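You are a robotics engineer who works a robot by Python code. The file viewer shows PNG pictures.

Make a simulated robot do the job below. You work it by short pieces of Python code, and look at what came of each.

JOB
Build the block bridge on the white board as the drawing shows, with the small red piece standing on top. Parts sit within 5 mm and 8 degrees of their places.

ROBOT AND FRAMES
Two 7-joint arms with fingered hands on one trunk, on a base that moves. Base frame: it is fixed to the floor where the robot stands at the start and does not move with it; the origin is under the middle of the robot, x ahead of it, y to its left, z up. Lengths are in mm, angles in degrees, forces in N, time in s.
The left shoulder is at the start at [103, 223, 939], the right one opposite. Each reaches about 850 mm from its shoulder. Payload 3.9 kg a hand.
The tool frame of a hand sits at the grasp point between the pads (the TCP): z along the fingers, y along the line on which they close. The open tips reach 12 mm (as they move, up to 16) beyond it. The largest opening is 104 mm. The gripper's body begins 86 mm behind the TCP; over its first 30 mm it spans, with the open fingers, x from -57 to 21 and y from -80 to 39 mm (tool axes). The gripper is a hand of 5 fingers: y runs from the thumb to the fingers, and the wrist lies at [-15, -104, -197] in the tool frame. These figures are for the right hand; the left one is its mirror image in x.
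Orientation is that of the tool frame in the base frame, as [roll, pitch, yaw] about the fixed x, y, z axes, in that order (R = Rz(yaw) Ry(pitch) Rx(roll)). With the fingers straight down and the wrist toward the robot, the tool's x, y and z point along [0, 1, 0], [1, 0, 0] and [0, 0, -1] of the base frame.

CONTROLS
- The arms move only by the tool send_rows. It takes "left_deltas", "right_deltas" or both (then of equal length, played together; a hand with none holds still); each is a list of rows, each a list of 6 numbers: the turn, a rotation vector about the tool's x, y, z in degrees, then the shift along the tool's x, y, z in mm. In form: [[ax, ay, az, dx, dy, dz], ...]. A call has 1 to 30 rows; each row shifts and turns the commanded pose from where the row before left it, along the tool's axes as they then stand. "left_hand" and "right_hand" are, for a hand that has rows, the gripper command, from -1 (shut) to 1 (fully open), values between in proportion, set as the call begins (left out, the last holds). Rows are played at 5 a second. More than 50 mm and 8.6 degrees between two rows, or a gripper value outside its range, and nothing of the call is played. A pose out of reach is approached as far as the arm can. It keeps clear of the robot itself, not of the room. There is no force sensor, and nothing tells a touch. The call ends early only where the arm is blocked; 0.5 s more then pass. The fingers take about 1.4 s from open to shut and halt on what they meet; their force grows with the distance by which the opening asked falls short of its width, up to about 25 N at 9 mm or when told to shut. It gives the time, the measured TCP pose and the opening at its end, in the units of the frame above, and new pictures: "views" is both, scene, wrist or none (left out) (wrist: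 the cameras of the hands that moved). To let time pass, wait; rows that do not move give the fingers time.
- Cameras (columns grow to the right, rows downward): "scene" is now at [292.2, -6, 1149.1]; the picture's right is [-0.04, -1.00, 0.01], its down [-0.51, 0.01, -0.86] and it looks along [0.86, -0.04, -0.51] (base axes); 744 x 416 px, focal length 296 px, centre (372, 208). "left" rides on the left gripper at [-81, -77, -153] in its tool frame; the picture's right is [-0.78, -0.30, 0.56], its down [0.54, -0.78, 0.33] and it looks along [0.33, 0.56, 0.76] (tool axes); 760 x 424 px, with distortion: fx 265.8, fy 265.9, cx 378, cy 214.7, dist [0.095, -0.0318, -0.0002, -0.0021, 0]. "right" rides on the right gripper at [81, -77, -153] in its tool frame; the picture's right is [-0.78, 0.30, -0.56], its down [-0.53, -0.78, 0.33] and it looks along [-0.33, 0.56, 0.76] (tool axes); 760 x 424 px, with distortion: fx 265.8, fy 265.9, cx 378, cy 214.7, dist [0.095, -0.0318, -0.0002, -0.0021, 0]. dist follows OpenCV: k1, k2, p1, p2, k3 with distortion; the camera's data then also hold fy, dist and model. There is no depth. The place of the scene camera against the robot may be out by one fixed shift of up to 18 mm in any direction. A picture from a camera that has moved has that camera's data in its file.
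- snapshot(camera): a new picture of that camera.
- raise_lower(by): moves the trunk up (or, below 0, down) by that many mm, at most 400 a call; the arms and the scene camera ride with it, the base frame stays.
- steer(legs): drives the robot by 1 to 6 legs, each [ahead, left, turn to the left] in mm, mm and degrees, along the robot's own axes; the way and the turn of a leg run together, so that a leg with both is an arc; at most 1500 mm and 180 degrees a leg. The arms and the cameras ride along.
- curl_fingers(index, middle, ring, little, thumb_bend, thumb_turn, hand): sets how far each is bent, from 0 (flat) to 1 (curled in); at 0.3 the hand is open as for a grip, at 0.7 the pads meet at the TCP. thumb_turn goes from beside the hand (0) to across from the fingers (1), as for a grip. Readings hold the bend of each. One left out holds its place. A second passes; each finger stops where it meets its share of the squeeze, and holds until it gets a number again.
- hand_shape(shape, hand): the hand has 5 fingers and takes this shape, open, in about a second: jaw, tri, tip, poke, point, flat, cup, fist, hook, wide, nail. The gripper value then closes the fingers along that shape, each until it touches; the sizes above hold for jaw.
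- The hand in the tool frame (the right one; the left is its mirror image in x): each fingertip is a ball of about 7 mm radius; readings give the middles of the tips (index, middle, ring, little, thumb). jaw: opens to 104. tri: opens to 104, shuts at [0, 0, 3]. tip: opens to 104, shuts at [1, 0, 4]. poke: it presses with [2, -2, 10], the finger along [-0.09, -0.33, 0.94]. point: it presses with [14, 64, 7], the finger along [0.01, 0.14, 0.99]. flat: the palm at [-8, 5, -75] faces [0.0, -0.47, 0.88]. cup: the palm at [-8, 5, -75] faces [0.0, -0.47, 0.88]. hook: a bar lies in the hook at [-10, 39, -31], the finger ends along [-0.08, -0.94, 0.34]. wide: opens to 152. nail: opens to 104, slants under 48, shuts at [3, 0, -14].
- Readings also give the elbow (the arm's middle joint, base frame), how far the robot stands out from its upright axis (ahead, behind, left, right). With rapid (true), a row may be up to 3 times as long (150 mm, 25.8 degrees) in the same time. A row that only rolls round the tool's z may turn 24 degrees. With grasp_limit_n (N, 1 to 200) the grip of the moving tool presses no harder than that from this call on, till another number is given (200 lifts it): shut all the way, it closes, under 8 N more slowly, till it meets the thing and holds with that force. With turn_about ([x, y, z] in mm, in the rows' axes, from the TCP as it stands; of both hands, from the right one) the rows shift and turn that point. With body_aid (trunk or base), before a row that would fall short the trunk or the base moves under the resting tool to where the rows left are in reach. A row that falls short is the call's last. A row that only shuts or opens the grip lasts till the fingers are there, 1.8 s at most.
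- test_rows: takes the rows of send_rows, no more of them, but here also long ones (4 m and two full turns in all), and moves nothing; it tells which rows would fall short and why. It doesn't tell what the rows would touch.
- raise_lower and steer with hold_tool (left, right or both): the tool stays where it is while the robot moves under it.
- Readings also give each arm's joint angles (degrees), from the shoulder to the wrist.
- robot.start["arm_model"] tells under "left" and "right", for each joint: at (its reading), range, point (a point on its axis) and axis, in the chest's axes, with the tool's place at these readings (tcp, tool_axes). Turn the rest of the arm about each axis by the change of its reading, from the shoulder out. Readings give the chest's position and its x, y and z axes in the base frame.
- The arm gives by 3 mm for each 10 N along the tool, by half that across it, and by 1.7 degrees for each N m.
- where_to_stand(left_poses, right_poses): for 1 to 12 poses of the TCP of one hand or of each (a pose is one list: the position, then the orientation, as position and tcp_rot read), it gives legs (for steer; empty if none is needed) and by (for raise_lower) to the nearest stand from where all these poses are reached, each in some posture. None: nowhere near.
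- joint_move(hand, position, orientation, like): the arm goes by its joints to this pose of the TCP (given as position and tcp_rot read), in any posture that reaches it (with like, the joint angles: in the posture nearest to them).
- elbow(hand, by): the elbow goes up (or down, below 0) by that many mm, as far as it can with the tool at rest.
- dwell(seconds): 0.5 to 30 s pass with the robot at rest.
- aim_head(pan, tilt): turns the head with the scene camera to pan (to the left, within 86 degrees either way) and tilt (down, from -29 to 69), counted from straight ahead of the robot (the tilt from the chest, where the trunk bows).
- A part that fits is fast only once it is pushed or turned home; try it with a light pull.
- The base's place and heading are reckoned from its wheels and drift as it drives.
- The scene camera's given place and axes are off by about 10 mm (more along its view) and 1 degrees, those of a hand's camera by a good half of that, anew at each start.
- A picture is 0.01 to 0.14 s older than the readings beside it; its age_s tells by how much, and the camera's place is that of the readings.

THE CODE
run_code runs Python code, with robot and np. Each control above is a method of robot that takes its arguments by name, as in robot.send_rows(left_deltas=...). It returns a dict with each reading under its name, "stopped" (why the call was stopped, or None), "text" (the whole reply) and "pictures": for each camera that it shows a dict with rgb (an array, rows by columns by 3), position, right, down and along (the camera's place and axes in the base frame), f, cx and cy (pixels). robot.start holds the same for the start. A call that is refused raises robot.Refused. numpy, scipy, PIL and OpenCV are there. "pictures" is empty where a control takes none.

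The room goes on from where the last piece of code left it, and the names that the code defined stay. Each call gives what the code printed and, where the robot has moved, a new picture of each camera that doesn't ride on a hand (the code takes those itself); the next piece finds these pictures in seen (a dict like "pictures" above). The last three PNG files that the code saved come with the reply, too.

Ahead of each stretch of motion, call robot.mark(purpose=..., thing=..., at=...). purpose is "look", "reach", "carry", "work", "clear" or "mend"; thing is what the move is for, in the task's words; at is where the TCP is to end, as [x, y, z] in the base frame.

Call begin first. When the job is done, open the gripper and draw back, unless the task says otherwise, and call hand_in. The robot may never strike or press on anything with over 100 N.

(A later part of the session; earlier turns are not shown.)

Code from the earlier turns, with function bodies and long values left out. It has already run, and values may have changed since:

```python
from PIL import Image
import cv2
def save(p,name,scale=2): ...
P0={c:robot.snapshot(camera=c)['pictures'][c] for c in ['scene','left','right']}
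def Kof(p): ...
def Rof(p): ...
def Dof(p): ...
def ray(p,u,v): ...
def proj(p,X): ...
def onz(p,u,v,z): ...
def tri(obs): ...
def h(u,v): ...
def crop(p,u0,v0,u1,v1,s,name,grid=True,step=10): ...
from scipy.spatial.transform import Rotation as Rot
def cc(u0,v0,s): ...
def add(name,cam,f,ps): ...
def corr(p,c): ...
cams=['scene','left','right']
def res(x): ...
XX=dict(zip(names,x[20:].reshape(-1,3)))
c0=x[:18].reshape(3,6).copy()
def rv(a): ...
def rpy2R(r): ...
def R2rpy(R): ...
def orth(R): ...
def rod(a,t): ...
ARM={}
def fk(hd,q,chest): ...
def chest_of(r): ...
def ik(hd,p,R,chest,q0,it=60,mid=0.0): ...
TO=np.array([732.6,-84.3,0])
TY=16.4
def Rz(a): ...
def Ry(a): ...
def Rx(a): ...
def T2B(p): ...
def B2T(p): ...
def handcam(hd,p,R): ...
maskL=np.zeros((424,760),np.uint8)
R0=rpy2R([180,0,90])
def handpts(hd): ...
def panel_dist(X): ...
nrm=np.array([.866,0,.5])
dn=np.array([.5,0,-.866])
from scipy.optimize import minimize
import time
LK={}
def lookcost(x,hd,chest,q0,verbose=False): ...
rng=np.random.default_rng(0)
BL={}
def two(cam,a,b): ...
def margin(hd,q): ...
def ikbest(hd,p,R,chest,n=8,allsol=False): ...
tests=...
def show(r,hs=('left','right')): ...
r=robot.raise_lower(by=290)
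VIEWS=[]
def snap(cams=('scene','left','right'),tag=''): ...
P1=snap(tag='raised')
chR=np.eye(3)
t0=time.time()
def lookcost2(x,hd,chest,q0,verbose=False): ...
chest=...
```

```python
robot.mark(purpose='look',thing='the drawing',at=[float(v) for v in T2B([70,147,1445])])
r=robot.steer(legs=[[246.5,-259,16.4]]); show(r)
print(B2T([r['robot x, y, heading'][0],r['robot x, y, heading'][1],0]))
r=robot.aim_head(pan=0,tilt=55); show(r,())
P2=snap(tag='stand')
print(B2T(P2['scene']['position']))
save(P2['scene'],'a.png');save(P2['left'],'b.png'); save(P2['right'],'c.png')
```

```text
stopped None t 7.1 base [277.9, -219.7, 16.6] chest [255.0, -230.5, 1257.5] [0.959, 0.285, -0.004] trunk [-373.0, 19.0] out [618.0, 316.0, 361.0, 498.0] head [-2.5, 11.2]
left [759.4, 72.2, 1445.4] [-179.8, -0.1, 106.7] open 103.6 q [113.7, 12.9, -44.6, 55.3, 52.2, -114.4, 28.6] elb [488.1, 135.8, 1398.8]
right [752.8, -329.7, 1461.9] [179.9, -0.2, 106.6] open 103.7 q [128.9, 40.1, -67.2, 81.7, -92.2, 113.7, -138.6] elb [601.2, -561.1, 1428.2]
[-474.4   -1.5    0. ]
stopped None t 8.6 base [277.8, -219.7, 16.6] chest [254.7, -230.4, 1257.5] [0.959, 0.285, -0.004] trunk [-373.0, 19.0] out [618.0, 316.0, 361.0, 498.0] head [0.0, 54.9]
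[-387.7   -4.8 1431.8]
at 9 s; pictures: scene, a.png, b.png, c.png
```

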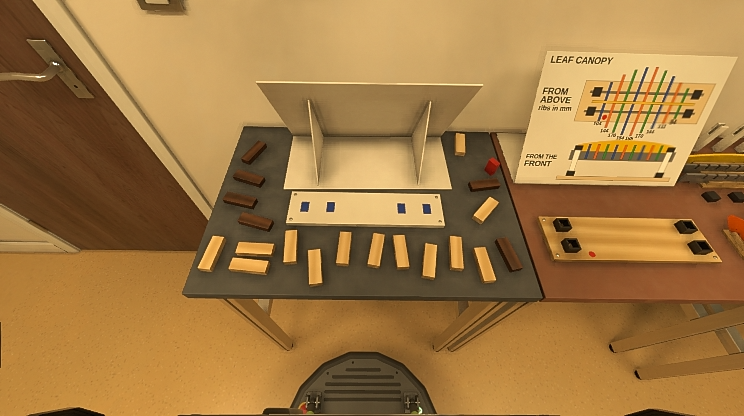

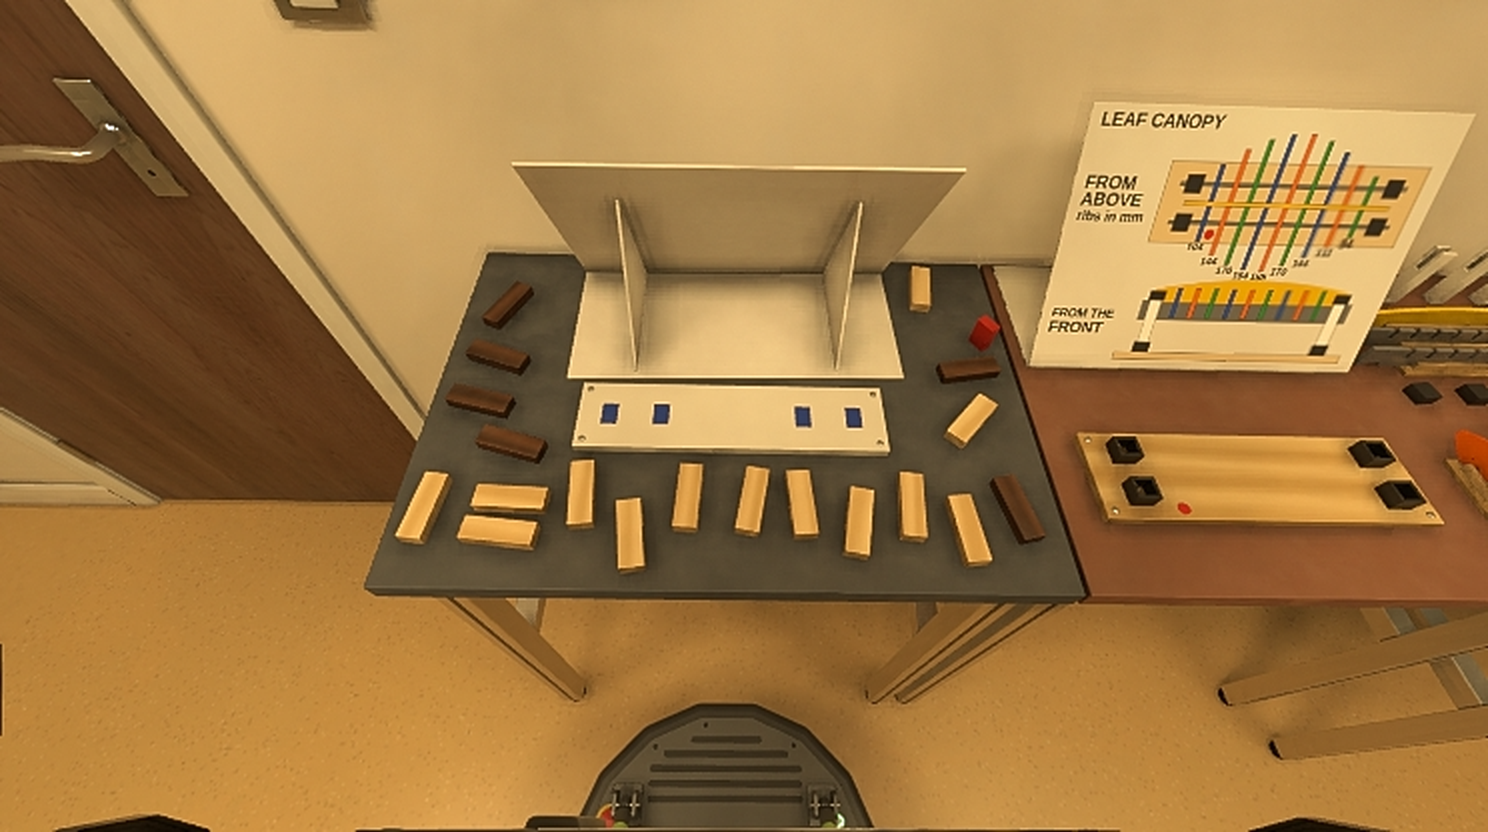

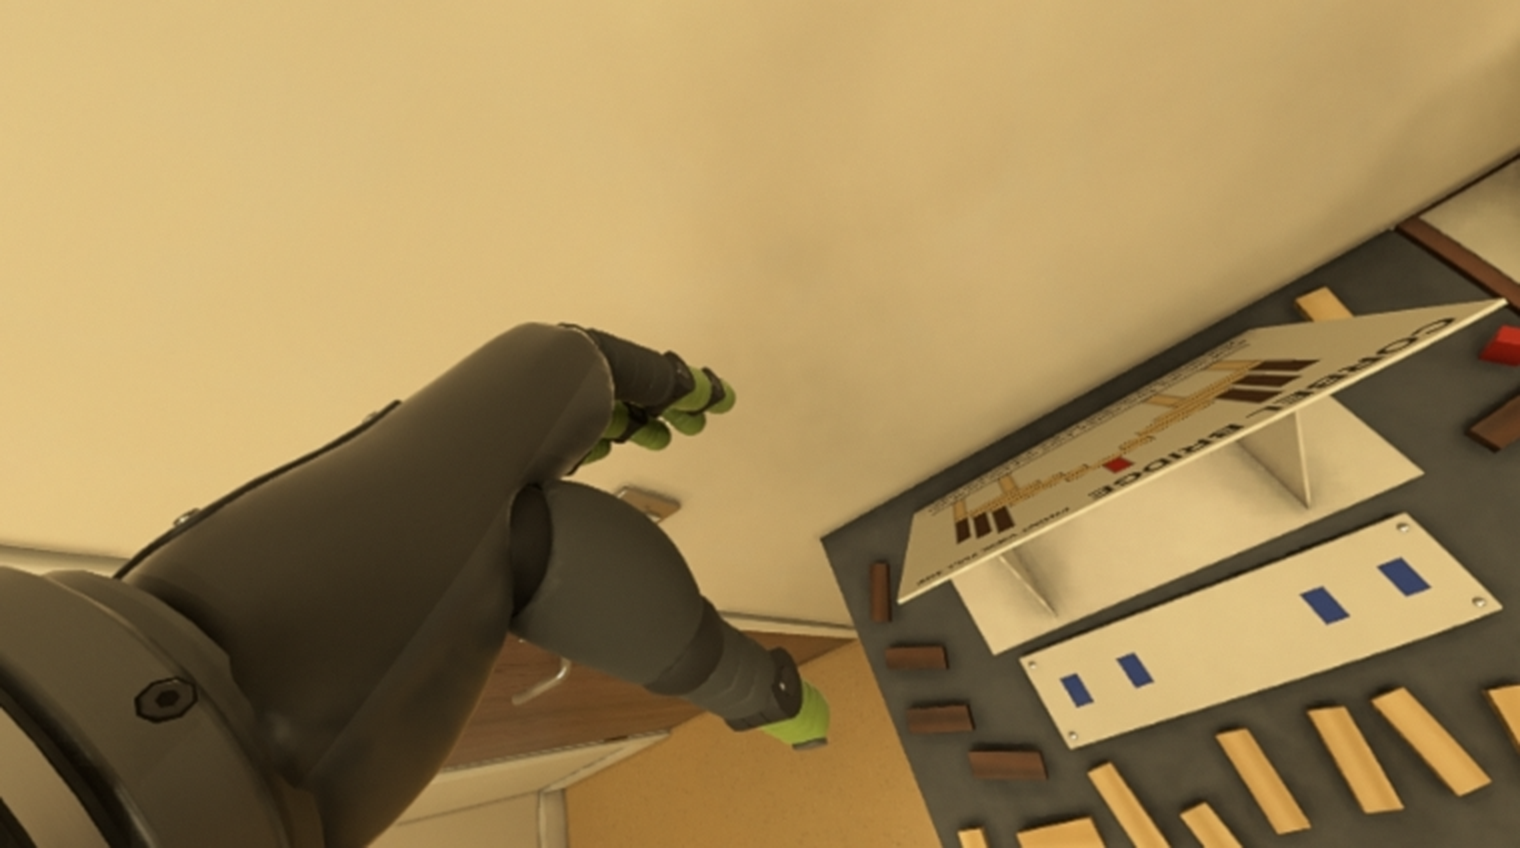

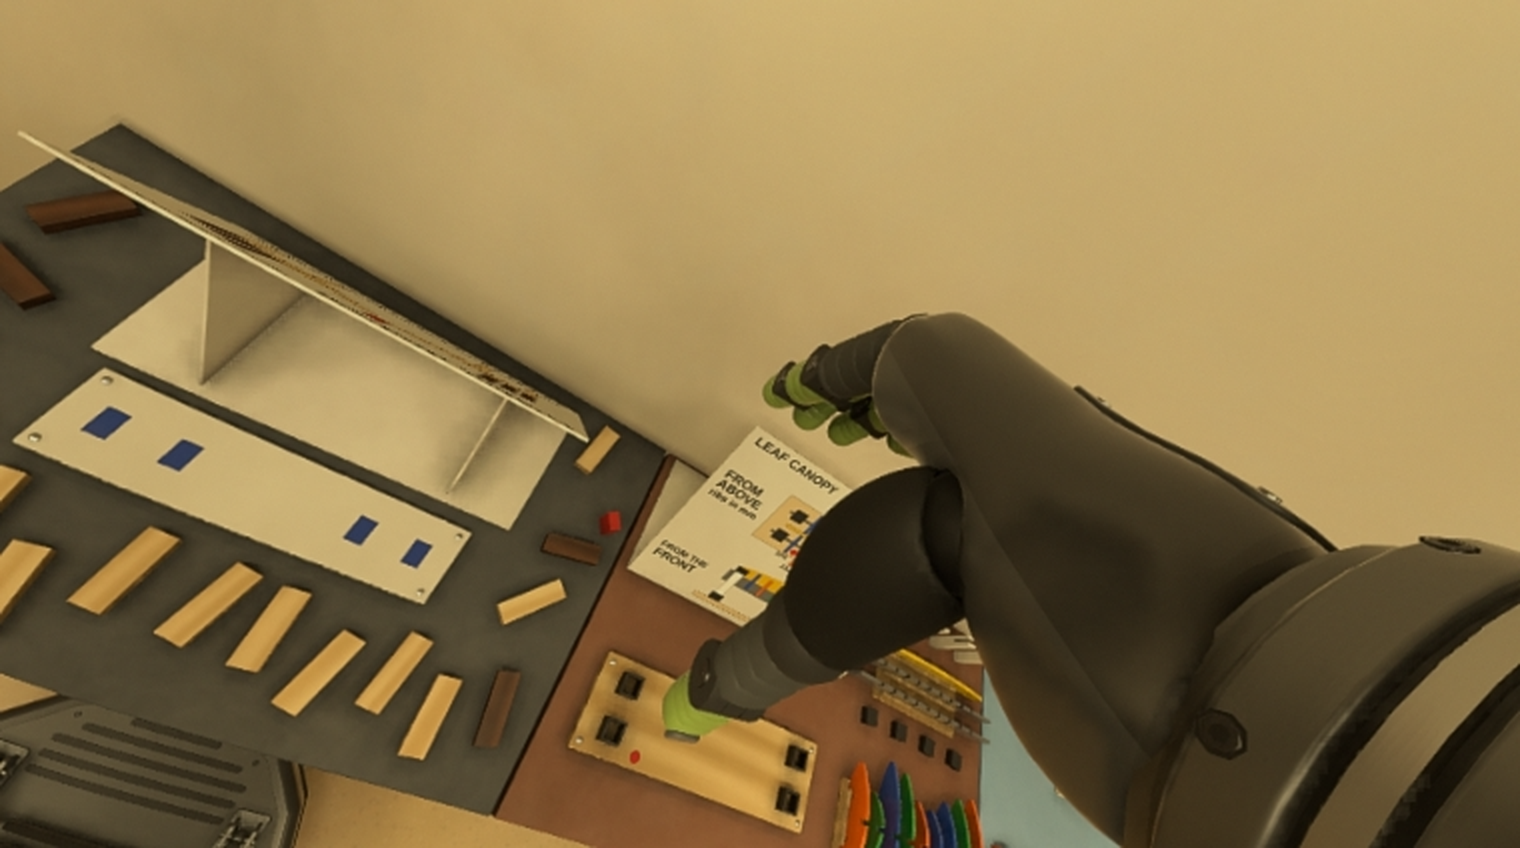

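```python
for i,c in enumerate(cams):
    C=corr(P2[c],c0[i]); print(c,[(k,(proj(C,XX[k])[0]*2+0.5).round(0).tolist()) for k in['sq1','sq4','standTL','standTR']])
def pose(r,hd):
    return B2T(r[hd+'_position']),Rz(-TY)@rpy2R(r[hd+'_tcp_rot'])
def chestT(r):
    p,R=chest_of(r); return B2T(p),Rz(-TY)@R
def rows_from(p,R,path):
    rows=[]
    for p2,R2 in path:
        rows.append([float(v) for v in np.r_[np.degrees(Rot.from_matrix(R.T@R2).as_rotvec()),R.T@(p2-p)]]); p,R=p2,R2
    return rows
def slerp(Ra,Rb,t): return Ra@rv(Rot.from_matrix(Ra.T@Rb).as_rotvec()*t)
def ang(Ra,Rb): return np.degrees(np.linalg.norm(Rot.from_matrix(Ra.T@Rb).as_rotvec()))
def line(pa,Ra,pb,Rb,step=35,astep=7):
    n=max(1,int(np.ceil(max(np.linalg.norm(pb-pa)/step,ang(Ra,Rb)/astep))))
    return [(pa+(pb-pa)*t,slerp(Ra,Rb,t)) for t in np.arange(1,n+1)/n]
pL,RL=pose(r,'left'); print(pL,R2rpy(RL))
pT,RT=np.array([72,105,1205.]),rpy2R([-137,-13,160])
path=line(pL,RL,pT,RT,25,6); q=np.array(r['left_joint angles']); ch=chestT(r)
for p,R in path:
    q,e1,e2=ik('left',p,R,ch,q); H=handpts('left'); W=p+H[:,:3]@R.T
    print(p,q,round(e1,1),'panel %.0f wall %.0f'%((panel_dist(W)-H[:,3]).min(),(285-W[:,0]-H[:,3]).min()))
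t=robot.test_rows(left_deltas=rows_from(pL,RL,path)); print(t['text'])
```

```text
scene [('sq1', [612.0, 412.0]), ('sq4', [853.0, 418.0]), ('standTL', [517.0, 165.0]), ('standTR', [963.0, 174.0])]
left [('sq1', [1079.0, 686.0]), ('sq4', [1409.0, 574.0]), ('standTL', [902.0, 595.0]), ('standTR', [1519.0, 299.0])]
right [('sq1', [115.0, 420.0]), ('sq4', [421.0, 552.0]), ('standTL', [32.0, 130.0]), ('standTR', [590.0, 442.0])]
[  70.   142.9 1445.3] [-179.8    0.    90.3]
[  70.1  140.4 1429.3] [ 113.4   12.4  -47.5   53.5   53.4 -115.    33.5] 0.1 panel 299 wall 137
[  70.3  137.9 1413.3] [ 114.    13.1  -53.1   52.9   58.4 -115.    39.6] 0.0 panel 280 wall 134
[  70.4  135.4 1397.2] [ 114.5   13.5  -58.2   52.1   62.9 -115.    45.3] 0.0 panel 261 wall 133
[  70.5  132.8 1381.2] [ 114.8   13.6  -62.9   51.1   67.3 -115.    50.8] 0.0 panel 241 wall 132
[  70.7  130.3 1365.2] [ 115.    13.5  -67.3   50.    71.6 -115.    55.9] 0.0 panel 222 wall 131
[  70.8  127.8 1349.2] [ 115.    13.3  -71.4   48.7   75.8 -115.    60.9] 0.0 panel 202 wall 132
[  70.9  125.2 1333.2] [ 114.8   13.   -75.1   47.3   79.8 -115.    65.6] 0.0 panel 183 wall 133
[  71.1  122.7 1317.1] [ 114.5   12.6  -78.6   45.9   83.9 -115.    70.1] 0.0 panel 164 wall 132
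[  71.2  120.2 1301.1] [ 113.9   12.2  -81.7   44.4   87.7 -115.    74.4] 0.0 panel 144 wall 117
[  71.3  117.6 1285.1] [ 113.1   11.8  -84.6   42.8   91.5 -115.    78.6] 0.0 panel 126 wall 104
[  71.5  115.1 1269.1] [ 112.1   11.4  -87.    41.3   95.1 -115.    82.8] 0.1 panel 107 wall 91
[  71.6  112.6 1253.1] [ 111.    10.9  -89.3   39.7   98.7 -115.    86.9] 0.0 panel 89 wall 80
[  71.7  110.1 1237. ] [ 109.6   10.7  -91.    38.3  101.9 -115.    90.9] 0.1 panel 71 wall 70
[  71.9  107.5 1221. ] [ 108.1   10.4  -92.5   36.8  105.1 -115.    94.9] 0.0 panel 55 wall 60
[  72.  105. 1205.] [ 106.3   10.3  -93.1   35.6  107.6 -115.    99.1] 0.0 panel 40 wall 53
every row is in reach
left fingertips at the last pose, as now bent (base frame): [[769.0, 78.0, 1164.0], [752.0, 80.0, 1167.0], [737.0, 84.0, 1173.0], [726.0, 95.0, 1192.0], [776.0, -7.0, 1244.0]]
at 9 s; pictures: scene
```

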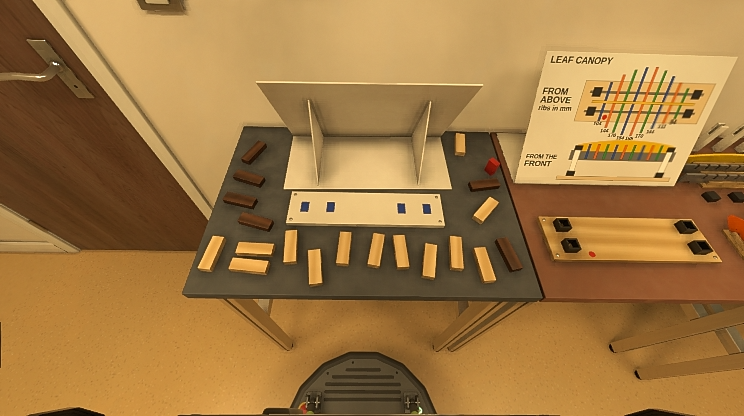

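```python
robot.mark(purpose='look',thing='the drawing',at=[float(v) for v in T2B(pT)])
r=robot.send_rows(left_deltas=rows_from(pL,RL,path)); show(r)
print(pose(r,'left')[0],R2rpy(pose(r,'left')[1]))
P3=snap(('scene','left'),tag='look')
save(P3['left'],'a.png')
```

```text
stopped None t 12.9 base [277.8, -219.7, 16.6] chest [255.0, -230.3, 1257.9] [0.959, 0.285, -0.004] trunk [-373.0, 19.0] out [653.0, 315.0, 335.0, 499.0] head [0.0, 54.9]
left [771.1, 38.6, 1205.7] [-137.1, -12.9, 176.2] open 103.6 q [106.2, 11.9, -91.7, 38.5, 106.9, -115.1, 100.6] elb [512.7, 129.2, 1348.6]
right [752.7, -329.5, 1462.0] [179.9, -0.2, 106.6] open 103.7 q [128.9, 40.2, -67.2, 81.8, -92.2, 113.7, -138.6] elb [602.7, -562.9, 1431.0]
[  71.6  107.  1205.7] [-137.1  -12.9  159.8]
at 13 s; pictures: scene, a.png
```

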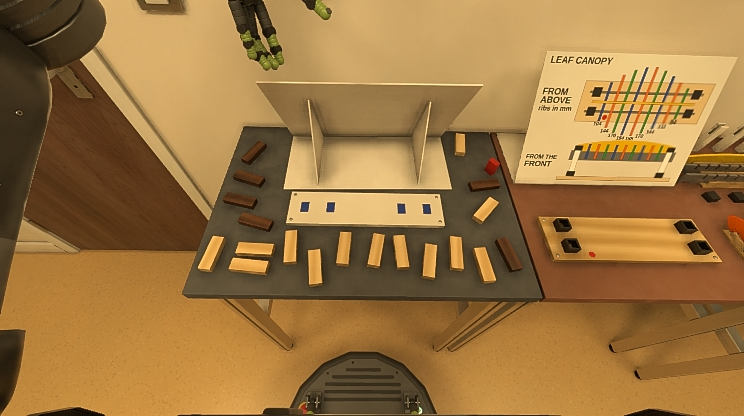

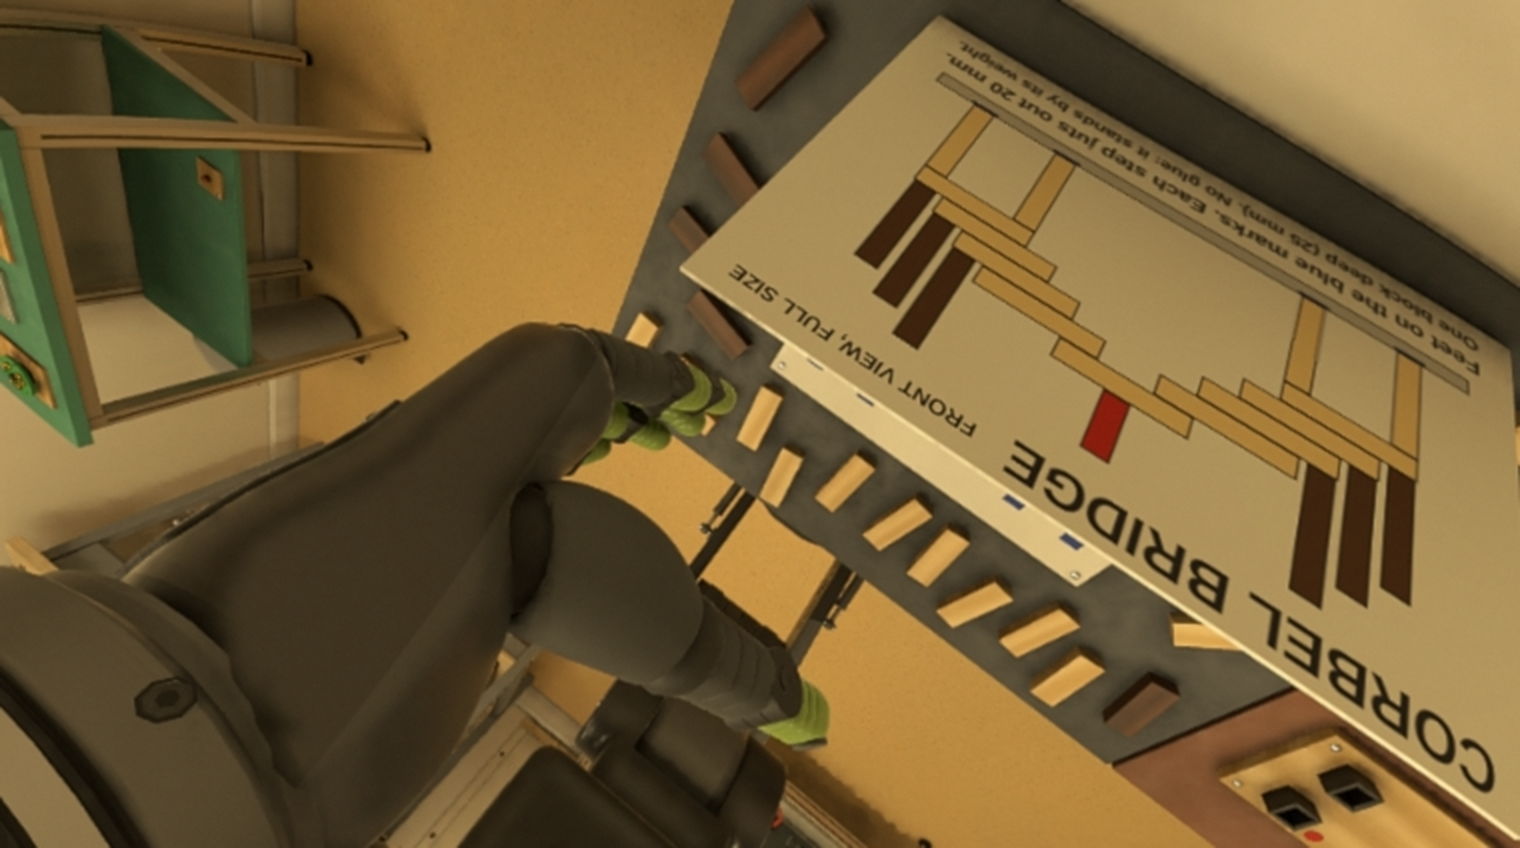

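```python
ims=[robot.snapshot(camera='left')['pictures']['left']['rgb'].astype(np.float32) for _ in range(8)]
im=np.mean(ims,0); pc=P3['left']
def und(p,uv): return cv2.undistortPointsIter(np.array(uv,float).reshape(-1,1,2),Kof(p),Dof(p),None,None,(3,100,1e-9))[:,0]
# sheet corners (2x picture): top-right, bottom-right, bottom-left ; top edge point
src=und(pc,[h(682,268),h(938,17),h(1512,350),h(1505,826)])
# use drawing plane from camera geometry
Cc=corr(pc,c0[1])
def onplane(u,v):
    o,d=ray(Cc,u,v); o=B2T(o); d=Rz(-TY)@d; return o+d*((np.array([105,0,1113])-o)@nrm)/(d@nrm)
for a in [h(682,268),h(938,17),h(1512,350),h(1505,826)]: print(onplane(*a))
s=3.5; W,Hh=int(440*s),int(330*s)
xx,yy=np.meshgrid(np.arange(W)/s-222,np.arange(Hh)/s-10)
G=np.array([105,0,1113])+xx[...,None]*np.array([0,1,0])+yy[...,None]*dn
Gb=G.reshape(-1,3)@Rz(TY).T+TO
Xc=(Gb-Cc['position'])@Rof(Cc).T; n=Xc[:,:2]/Xc[:,2:]
def distort(p,n):
    k1,k2,p1,p2,k3=Dof(p); x,y=n.T; r2=x*x+y*y; f=1+k1*r2+k2*r2*r2
    return np.c_[(x*f+2*p1*x*y+p2*(r2+2*x*x))*p['f']+p['cx'],(y*f+p1*(r2+2*y*y)+2*p2*x*y)*p.get('fy',p['f'])+p['cy']]
uv=distort(pc,n).reshape(Hh,W,2).astype(np.float32)
rect=cv2.remap(im,uv[...,0],uv[...,1],cv2.INTER_CUBIC)
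Image.fromarray(np.clip(rect*1.25,0,255).astype(np.uint8)).save('a.png')
```

```text
[  97.5  201.6 1126. ]
[237.5 206.2 883.5]
[ 254.4 -207.4  854.2]
[ 104.7 -201.2 1113.6]
at 13 s; pictures: a.png
```

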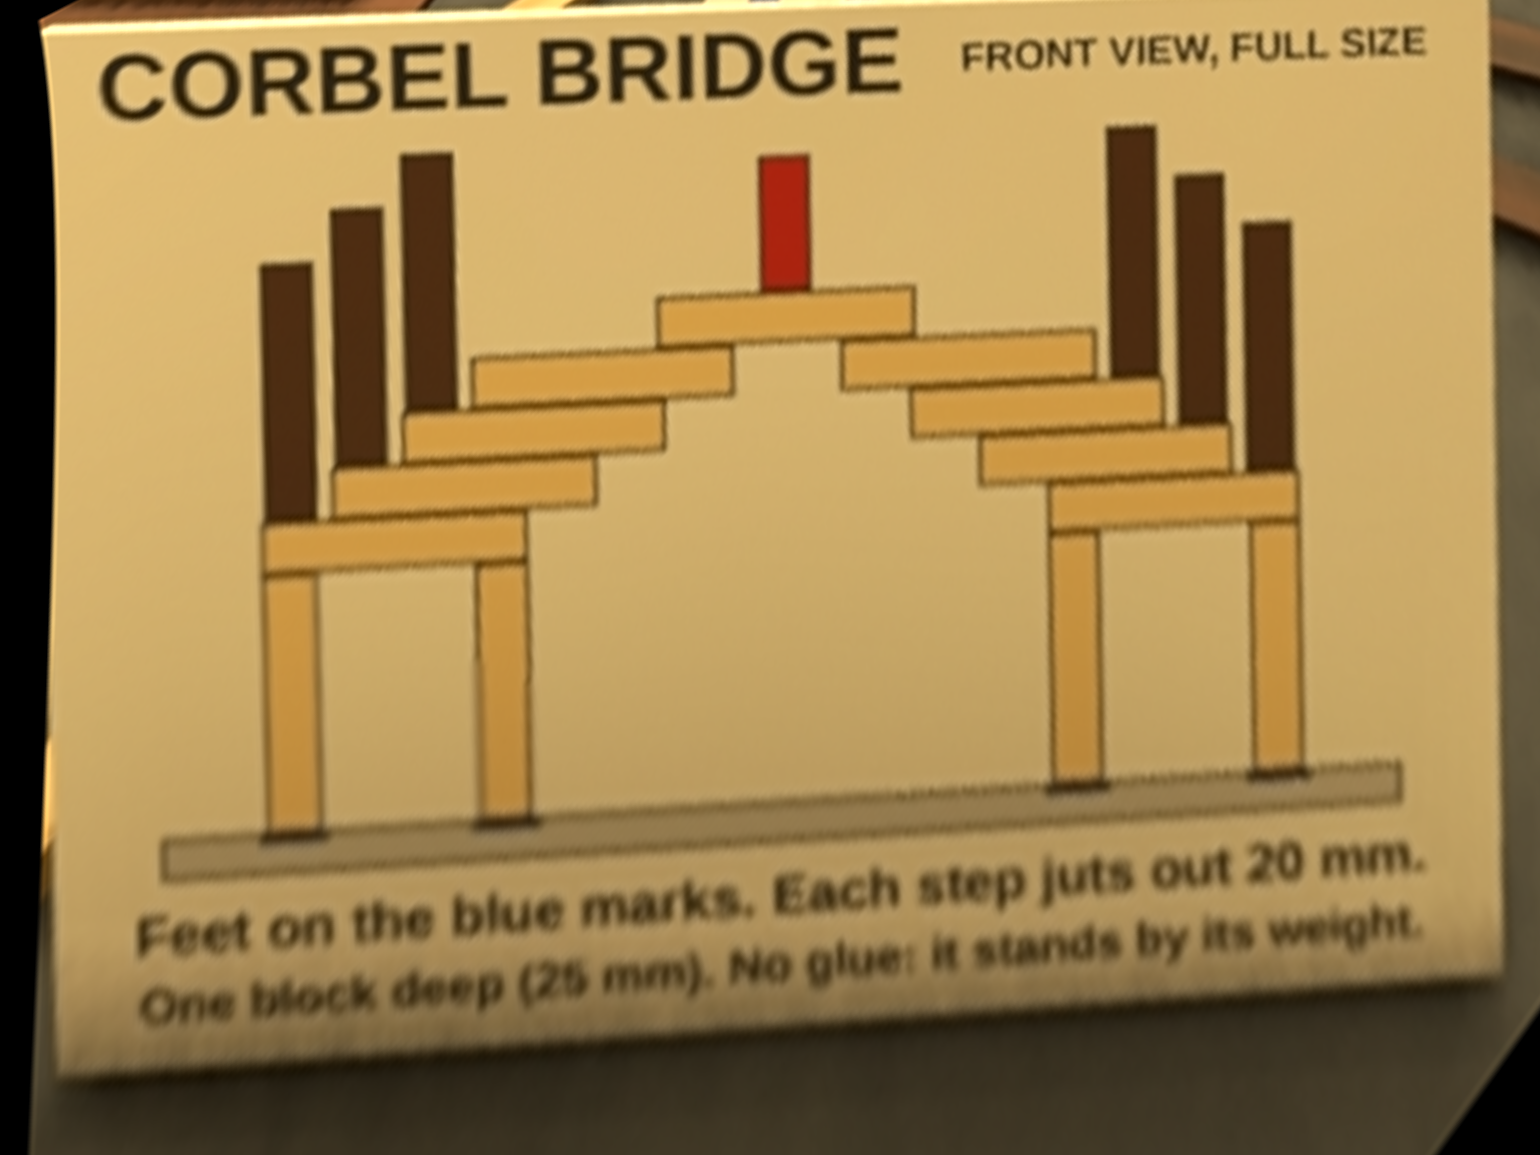

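```python
src_fit = r'''
import numpy as np, cv2
from scipy.ndimage import map_coordinates, gaussian_filter1d
def skew(v):
    v=np.atleast_2d(v); M=np.zeros((len(v),3,3)); M[:,0,1]=-v[:,2];M[:,0,2]=v[:,1];M[:,1,0]=v[:,2];M[:,1,2]=-v[:,0];M[:,2,0]=-v[:,1];M[:,2,1]=v[:,0]; return M
class Obj:
    def __init__(s,name,p,R,dim,kind,parent=None):
        s.name=name; s.p=np.array(p,float); s.R=np.array(R,float); s.dim=np.array(dim,float); s.kind=kind
    def copy(s): return Obj(s.name,s.p,s.R,s.dim,s.kind)
def box_edges(dim):
    hh=dim/2; E=[]
    for a in range(3):
        b,c=(a+1)%3,(a+2)%3
        for sb in(-1,1):
            for sc in(-1,1):
                m=np.zeros(3); m[b]=sb*hh[b]; m[c]=sc*hh[c]; d=np.zeros(3); d[a]=1
                n1=np.zeros(3); n1[b]=sb; n2=np.zeros(3); n2[c]=sc
                E.append((m,d,hh[a],n1,n2,dim[c],dim[b]))
    return E
def cproj(V,Xc): return distort(V['pic'],Xc[:,:2]/Xc[:,2:])
def vproj(V,X): return cproj(V,(np.atleast_2d(X)-V['p'])@V['R'].T)
def occluded(o,X,objs,grow=0.0,skip=None):
    occ=np.zeros(len(X),bool); D=X-o; L=np.linalg.norm(D,axis=1); D=D/L[:,None]
    for b in objs:
        if b is skip: continue
        ol=b.R.T@(o-b.p); Dl=D@b.R; Dl=np.where(np.abs(Dl)<1e-9,1e-9,Dl); hh=b.dim/2+grow
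        t1=(-hh-ol)/Dl; t2=(hh-ol)/Dl; tn=np.minimum(t1,t2).max(1); tf=np.maximum(t1,t2).min(1)
        occ|=(tn<tf)&(tn>0)&(tn<L-4-4*grow)
    return occ
def caps_occ(o,X,caps):
    occ=np.zeros(len(X),bool); D=X-o; L=np.linalg.norm(D,axis=1); D=D/L[:,None]
    if len(caps)==0: return occ
    C=caps[:,:3]-o; t=D@C.T; d2=(C**2).sum(1)[None]-t**2
    return ((d2<caps[:,3]**2)&(t>0)&(t<L[:,None]+5)).any(1)
def samples(V,ob,objs,sp=2.5,minface=2.5):
    o=ob.R.T@(V['p']-ob.p); XL=[];DL=[];IN=[];TY_=[]
    edges=[]
    for ei,(m,d,hl,n1,n2,w1,w2) in enumerate(box_edges(ob.dim)):
        v1=(o-m)@n1>0; v2=(o-m)@n2>0
        if not(v1 or v2): continue
        ins=[]
        if v1: ins.append(-n2*w1)
        if v2: ins.append(-n1*w2)
        if len(ins)==1: ins=ins*2
        edges.append((m,d,hl,ins,int(v1 and v2),ei))
    if ob.kind=='board':
        for k,y in enumerate(MARKY):
            for sg in(-1,1):
                z=ob.dim[2]/2+0.1
                edges.append((np.array([sg*MARKD[0]/2,y,z]),np.array([0,1.,0]),MARKD[1]/2,[np.array([-sg*20.,0,0])]*2,2,20+k))
                edges.append((np.array([0,y+sg*MARKD[1]/2,z]),np.array([1.,0,0]),MARKD[0]/2,[np.array([0,-sg*15.,0])]*2,2,30+k))
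    I2=[];EI=[]
    for m,d,hl,ins,ty,ei in edges:
        W=ob.p+np.array([m-d*hl,m+d*hl])@ob.R.T; Xc=(W-V['p'])@V['R'].T
        if (Xc[:,2]<10).all(): continue
        if (Xc[:,2]<10).any() or (np.abs(Xc[:,:2]/Xc[:,2:])>1.7).any(): lp=2*hl*V['pic']['f']/max(150,np.linalg.norm(Xc.mean(0)))
        else: lp=np.linalg.norm(np.diff(cproj(V,Xc),axis=0))
        n=int((lp-4)/sp)
        if n<1: continue
        n=min(n,50); t=((np.arange(n)+0.5)/n*2-1)*hl*(1-4/lp)
        XL.append(m+t[:,None]*d); DL.append(np.tile(d,(n,1))); IN.append(np.tile(ins[0],(n,1))); I2.append(np.tile(ins[1],(n,1))); TY_+= [ty]*n; EI+=[ei]*n
    if not XL: return None
    XL,DL,IN,I2=[np.vstack(a) for a in(XL,DL,IN,I2)]; TY_=np.array(TY_); EI=np.array(EI)
    X=ob.p+XL@ob.R.T; Xc=(X-V['p'])@V['R'].T
    ok=(Xc[:,2]>20)&(np.linalg.norm(Xc[:,:2],axis=1)<1.55*Xc[:,2])
    if not ok.any(): return None
    XL,DL,IN,I2,TY_,EI,X=[a[ok] for a in(XL,DL,IN,I2,TY_,EI,X)]
    uv=vproj(V,X); t=vproj(V,X+DL@ob.R.T)-uv; t/=np.linalg.norm(t,axis=1)[:,None]; n=np.c_[t[:,1],-t[:,0]]
    w1=((vproj(V,X+0.05*IN@ob.R.T)-uv)*n).sum(1)*20; w2=((vproj(V,X+0.05*I2@ob.R.T)-uv)*n).sum(1)*20
    n=n*-np.sign(w1)[:,None]
    H,W=V['img'].shape[:2]
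    ok=(np.minimum(abs(w1),abs(w2))>minface)|((TY_==0)&(abs(w1)<0.3))
    ok&=(uv[:,0]>5)&(uv[:,0]<W-6)&(uv[:,1]>5)&(uv[:,1]<H-6)
    ok&=~occluded(V['p'],X,objs,0.8,ob)
    if V.get('caps') is not None: ok&=~caps_occ(V['p'],X,V['caps'])
    if V.get('mask') is not None: ok&=V['mask'][np.clip(uv[:,1],0,H-1).astype(int),np.clip(uv[:,0],0,W-1).astype(int)]==0
    # drop edges that lie against another part's face or edge
    for b in objs:
        if b is ob or b.kind in('board','occ') or ob.kind=='board': continue
        if np.linalg.norm(b.p-ob.p)>90: continue
        q=np.abs((X-b.p)@b.R)-b.dim/2
        ok&=~((q.max(1)<1.6)&(np.sort(q,1)[:,1]>-2.5)&(b.kind==ob.kind))
    if not ok.any(): return None
    return dict(XL=XL[ok],uv=uv[ok],n=n[ok],t=t[ok],ty=TY_[ok],ei=EI[ok],w=np.minimum(abs(w1),abs(w2))[ok])
def measure(V,ob,objs,rng_):
    s=samples(V,ob,objs)
    if s is None: return None
    off=np.arange(-rng_-2,rng_+2.01,0.25); prof=0
    for a in(-1,0,1):
        P=s['uv'][:,None,:]+off[None,:,None]*s['n'][:,None,:]+a*s['t'][:,None,:]
        prof=prof+cv2.remap(V['img'],P[...,0].astype(np.float32),P[...,1].astype(np.float32),cv2.INTER_CUBIC,borderMode=cv2.BORDER_REPLICATE)/3
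    g=gaussian_filter1d(prof,1.8,axis=1,order=1,mode='nearest')*4
    if ob.kind in('dark','red'):
        g=np.concatenate([g*0.6,1.6*(g[...,:1]-g[...,1:2])],-1)
    G=np.linalg.norm(g,axis=2)
    pk=np.zeros_like(G,bool); pk[:,1:-1]=(G[:,1:-1]>=G[:,:-2])&(G[:,1:-1]>G[:,2:]); pk&=(np.abs(off)<=rng_)[None]
    sc=np.where(pk,np.sqrt(G)*np.exp(-0.5*(off/(0.8*rng_))**2)[None],0)
    if ob.kind in('light','board') and rng_>2: sc=sc*np.where((s['ty']==0)[:,None]&(g[...,0]>0),0.4,1)
    i=np.clip(sc.argmax(1),1,len(off)-2); k=np.arange(len(i)); a,b,c=G[k,i-1],G[k,i],G[k,i+1]
    d=off[i]+0.25*0.5*(a-c)/np.minimum(a-2*b+c,-1e-6)
    ok=(sc.max(1)>0)&(b>(5 if ob.kind in('dark','red') else 8))
    if not ok.any(): return None
    s['m']=s['uv']+d[:,None]*s['n']; s['g']=b; s['pol']=-np.sign(g[k,i,:3].sum(1))*np.minimum(1,b/60)
    s['sig']=np.sqrt(0.2**2+(5/b.clip(1))**2+(0.8/s['w'].clip(1))**2)
    return {k_:v[ok] for k_,v in s.items()}
def lin(V,ob,s):
    Xo=s['XL']@ob.R.T; X=ob.p+Xo; Xc=(X-V['p'])@V['R'].T; uv=cproj(V,Xc)
    Jc=np.stack([((cproj(V,Xc+0.01*e)-uv)*s['n']).sum(1)/0.01 for e in np.eye(3)],1)
    r=((uv-s['m'])*s['n']).sum(1); Jw=Jc@V['R']
    Jo=np.c_[Jw,np.cross(Xo,Jw)*np.pi/180]            # object: world shift, world turn (deg)
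    Jv=-np.c_[Jw,np.cross(X-V['p'],Jw)*np.pi/180]     # camera: world shift, world turn about its centre
    return r,Jo,Jv
def overlay(V,objs,name,box=None,sc=3,meas=None,gain=1.0):
    im=np.clip(V['img']*gain,0,255).astype(np.uint8); H,W=im.shape[:2]
    u0,v0,u1,v1=[int(a) for a in(box if box is not None else(0,0,W,H))]; u0=max(u0,0);v0=max(v0,0);u1=min(u1,W);v1=min(v1,H)
    c=cv2.resize(im[v0:v1,u0:u1],None,fx=sc,fy=sc,interpolation=cv2.INTER_CUBIC)
    for ob in objs:
        if ob.kind=='occ': continue
        s=samples(V,ob,objs,minface=0)
        if s is None: continue
        for u,v in s['uv']: cv2.circle(c,(int(round((u-u0+.5)*sc-.5)),int(round((v-v0+.5)*sc-.5))),1,(0,255,255),-1)
    if name: Image.fromarray(c).save(name)
    return c
'''
exec(src_fit)
MARKY=[143.5,83.5,-83.5,-143.5]; MARKD=[29,19]
ZT=847.
def mkview(pic,img=None,cam=None,pre=False):
    V=dict(pic={k:v for k,v in pic.items() if k!='rgb'},img=(pic['rgb'].astype(np.float32) if img is None else img.astype(np.float32)),cam=cam or pic['cam'],pre=pre)
    V['p0']=B2T(pic['position']); V['R0']=Rof(pic)@Rz(TY); V['d']=np.zeros(6)
    if V['cam']=='left': V['mask']=maskL
    if V['cam']=='right': V['mask']=maskL[:,::-1]
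    return V
MOUNT={c:c0[i].copy() for i,c in enumerate(cams)}; SSH=np.zeros(3); DRIFT=np.zeros(6)
def setpose(V):
    m=MOUNT[V['cam']]; R=rv(np.radians(m[3:]))@V['R0']; p=V['p0']+V['R0'].T@m[:3]
    if V['cam']=='scene': p=p+(Rz(-TY)@SSH if V['pre'] else SSH)
    if V['pre']:
        Rd=rv(np.radians(DRIFT[3:])); p=Rd@p+DRIFT[:3]; R=R@Rd.T
    V['p']=p+V['d'][:3]; V['R']=R@rv(np.radians(V['d'][3:])).T
VS=[mkview(P0[c],cam=c,pre=True) for c in cams]+[mkview(P1[c],pre=True) for c in ('left','right')]+[mkview(P2[c]) for c in cams]+[mkview(P3['left'],im)]
DIM=np.array([75,25,15.])
OB={k:Obj(k,[v[0],v[1],ZT+7.5],Rz(v[2]),DIM,'dark' if k[0]=='d' else 'light') for k,v in BL.items()}
OB['board']=Obj('board',[0,0,ZT+6],np.eye(3),[90,360,12],'board')
OB['red']=Obj('red',[135,-329,ZT+20],Rz(-45),[15,25,40],'red')
OB['panel']=Obj('panel',[180,-3,982],Ry(-30),[4,424,304],'occ')
for V in VS: setpose(V)
overlay(VS[5],list(OB.values()),'a.png',(170,60,570,320),4)
overlay(VS[3],list(OB.values()),'b.png',(390,30,760,380),4)
overlay(VS[7],list(OB.values()),'c.png',(0,80,360,400),4)
```

```text
at 13 s; pictures: a.png, b.png, c.png
```

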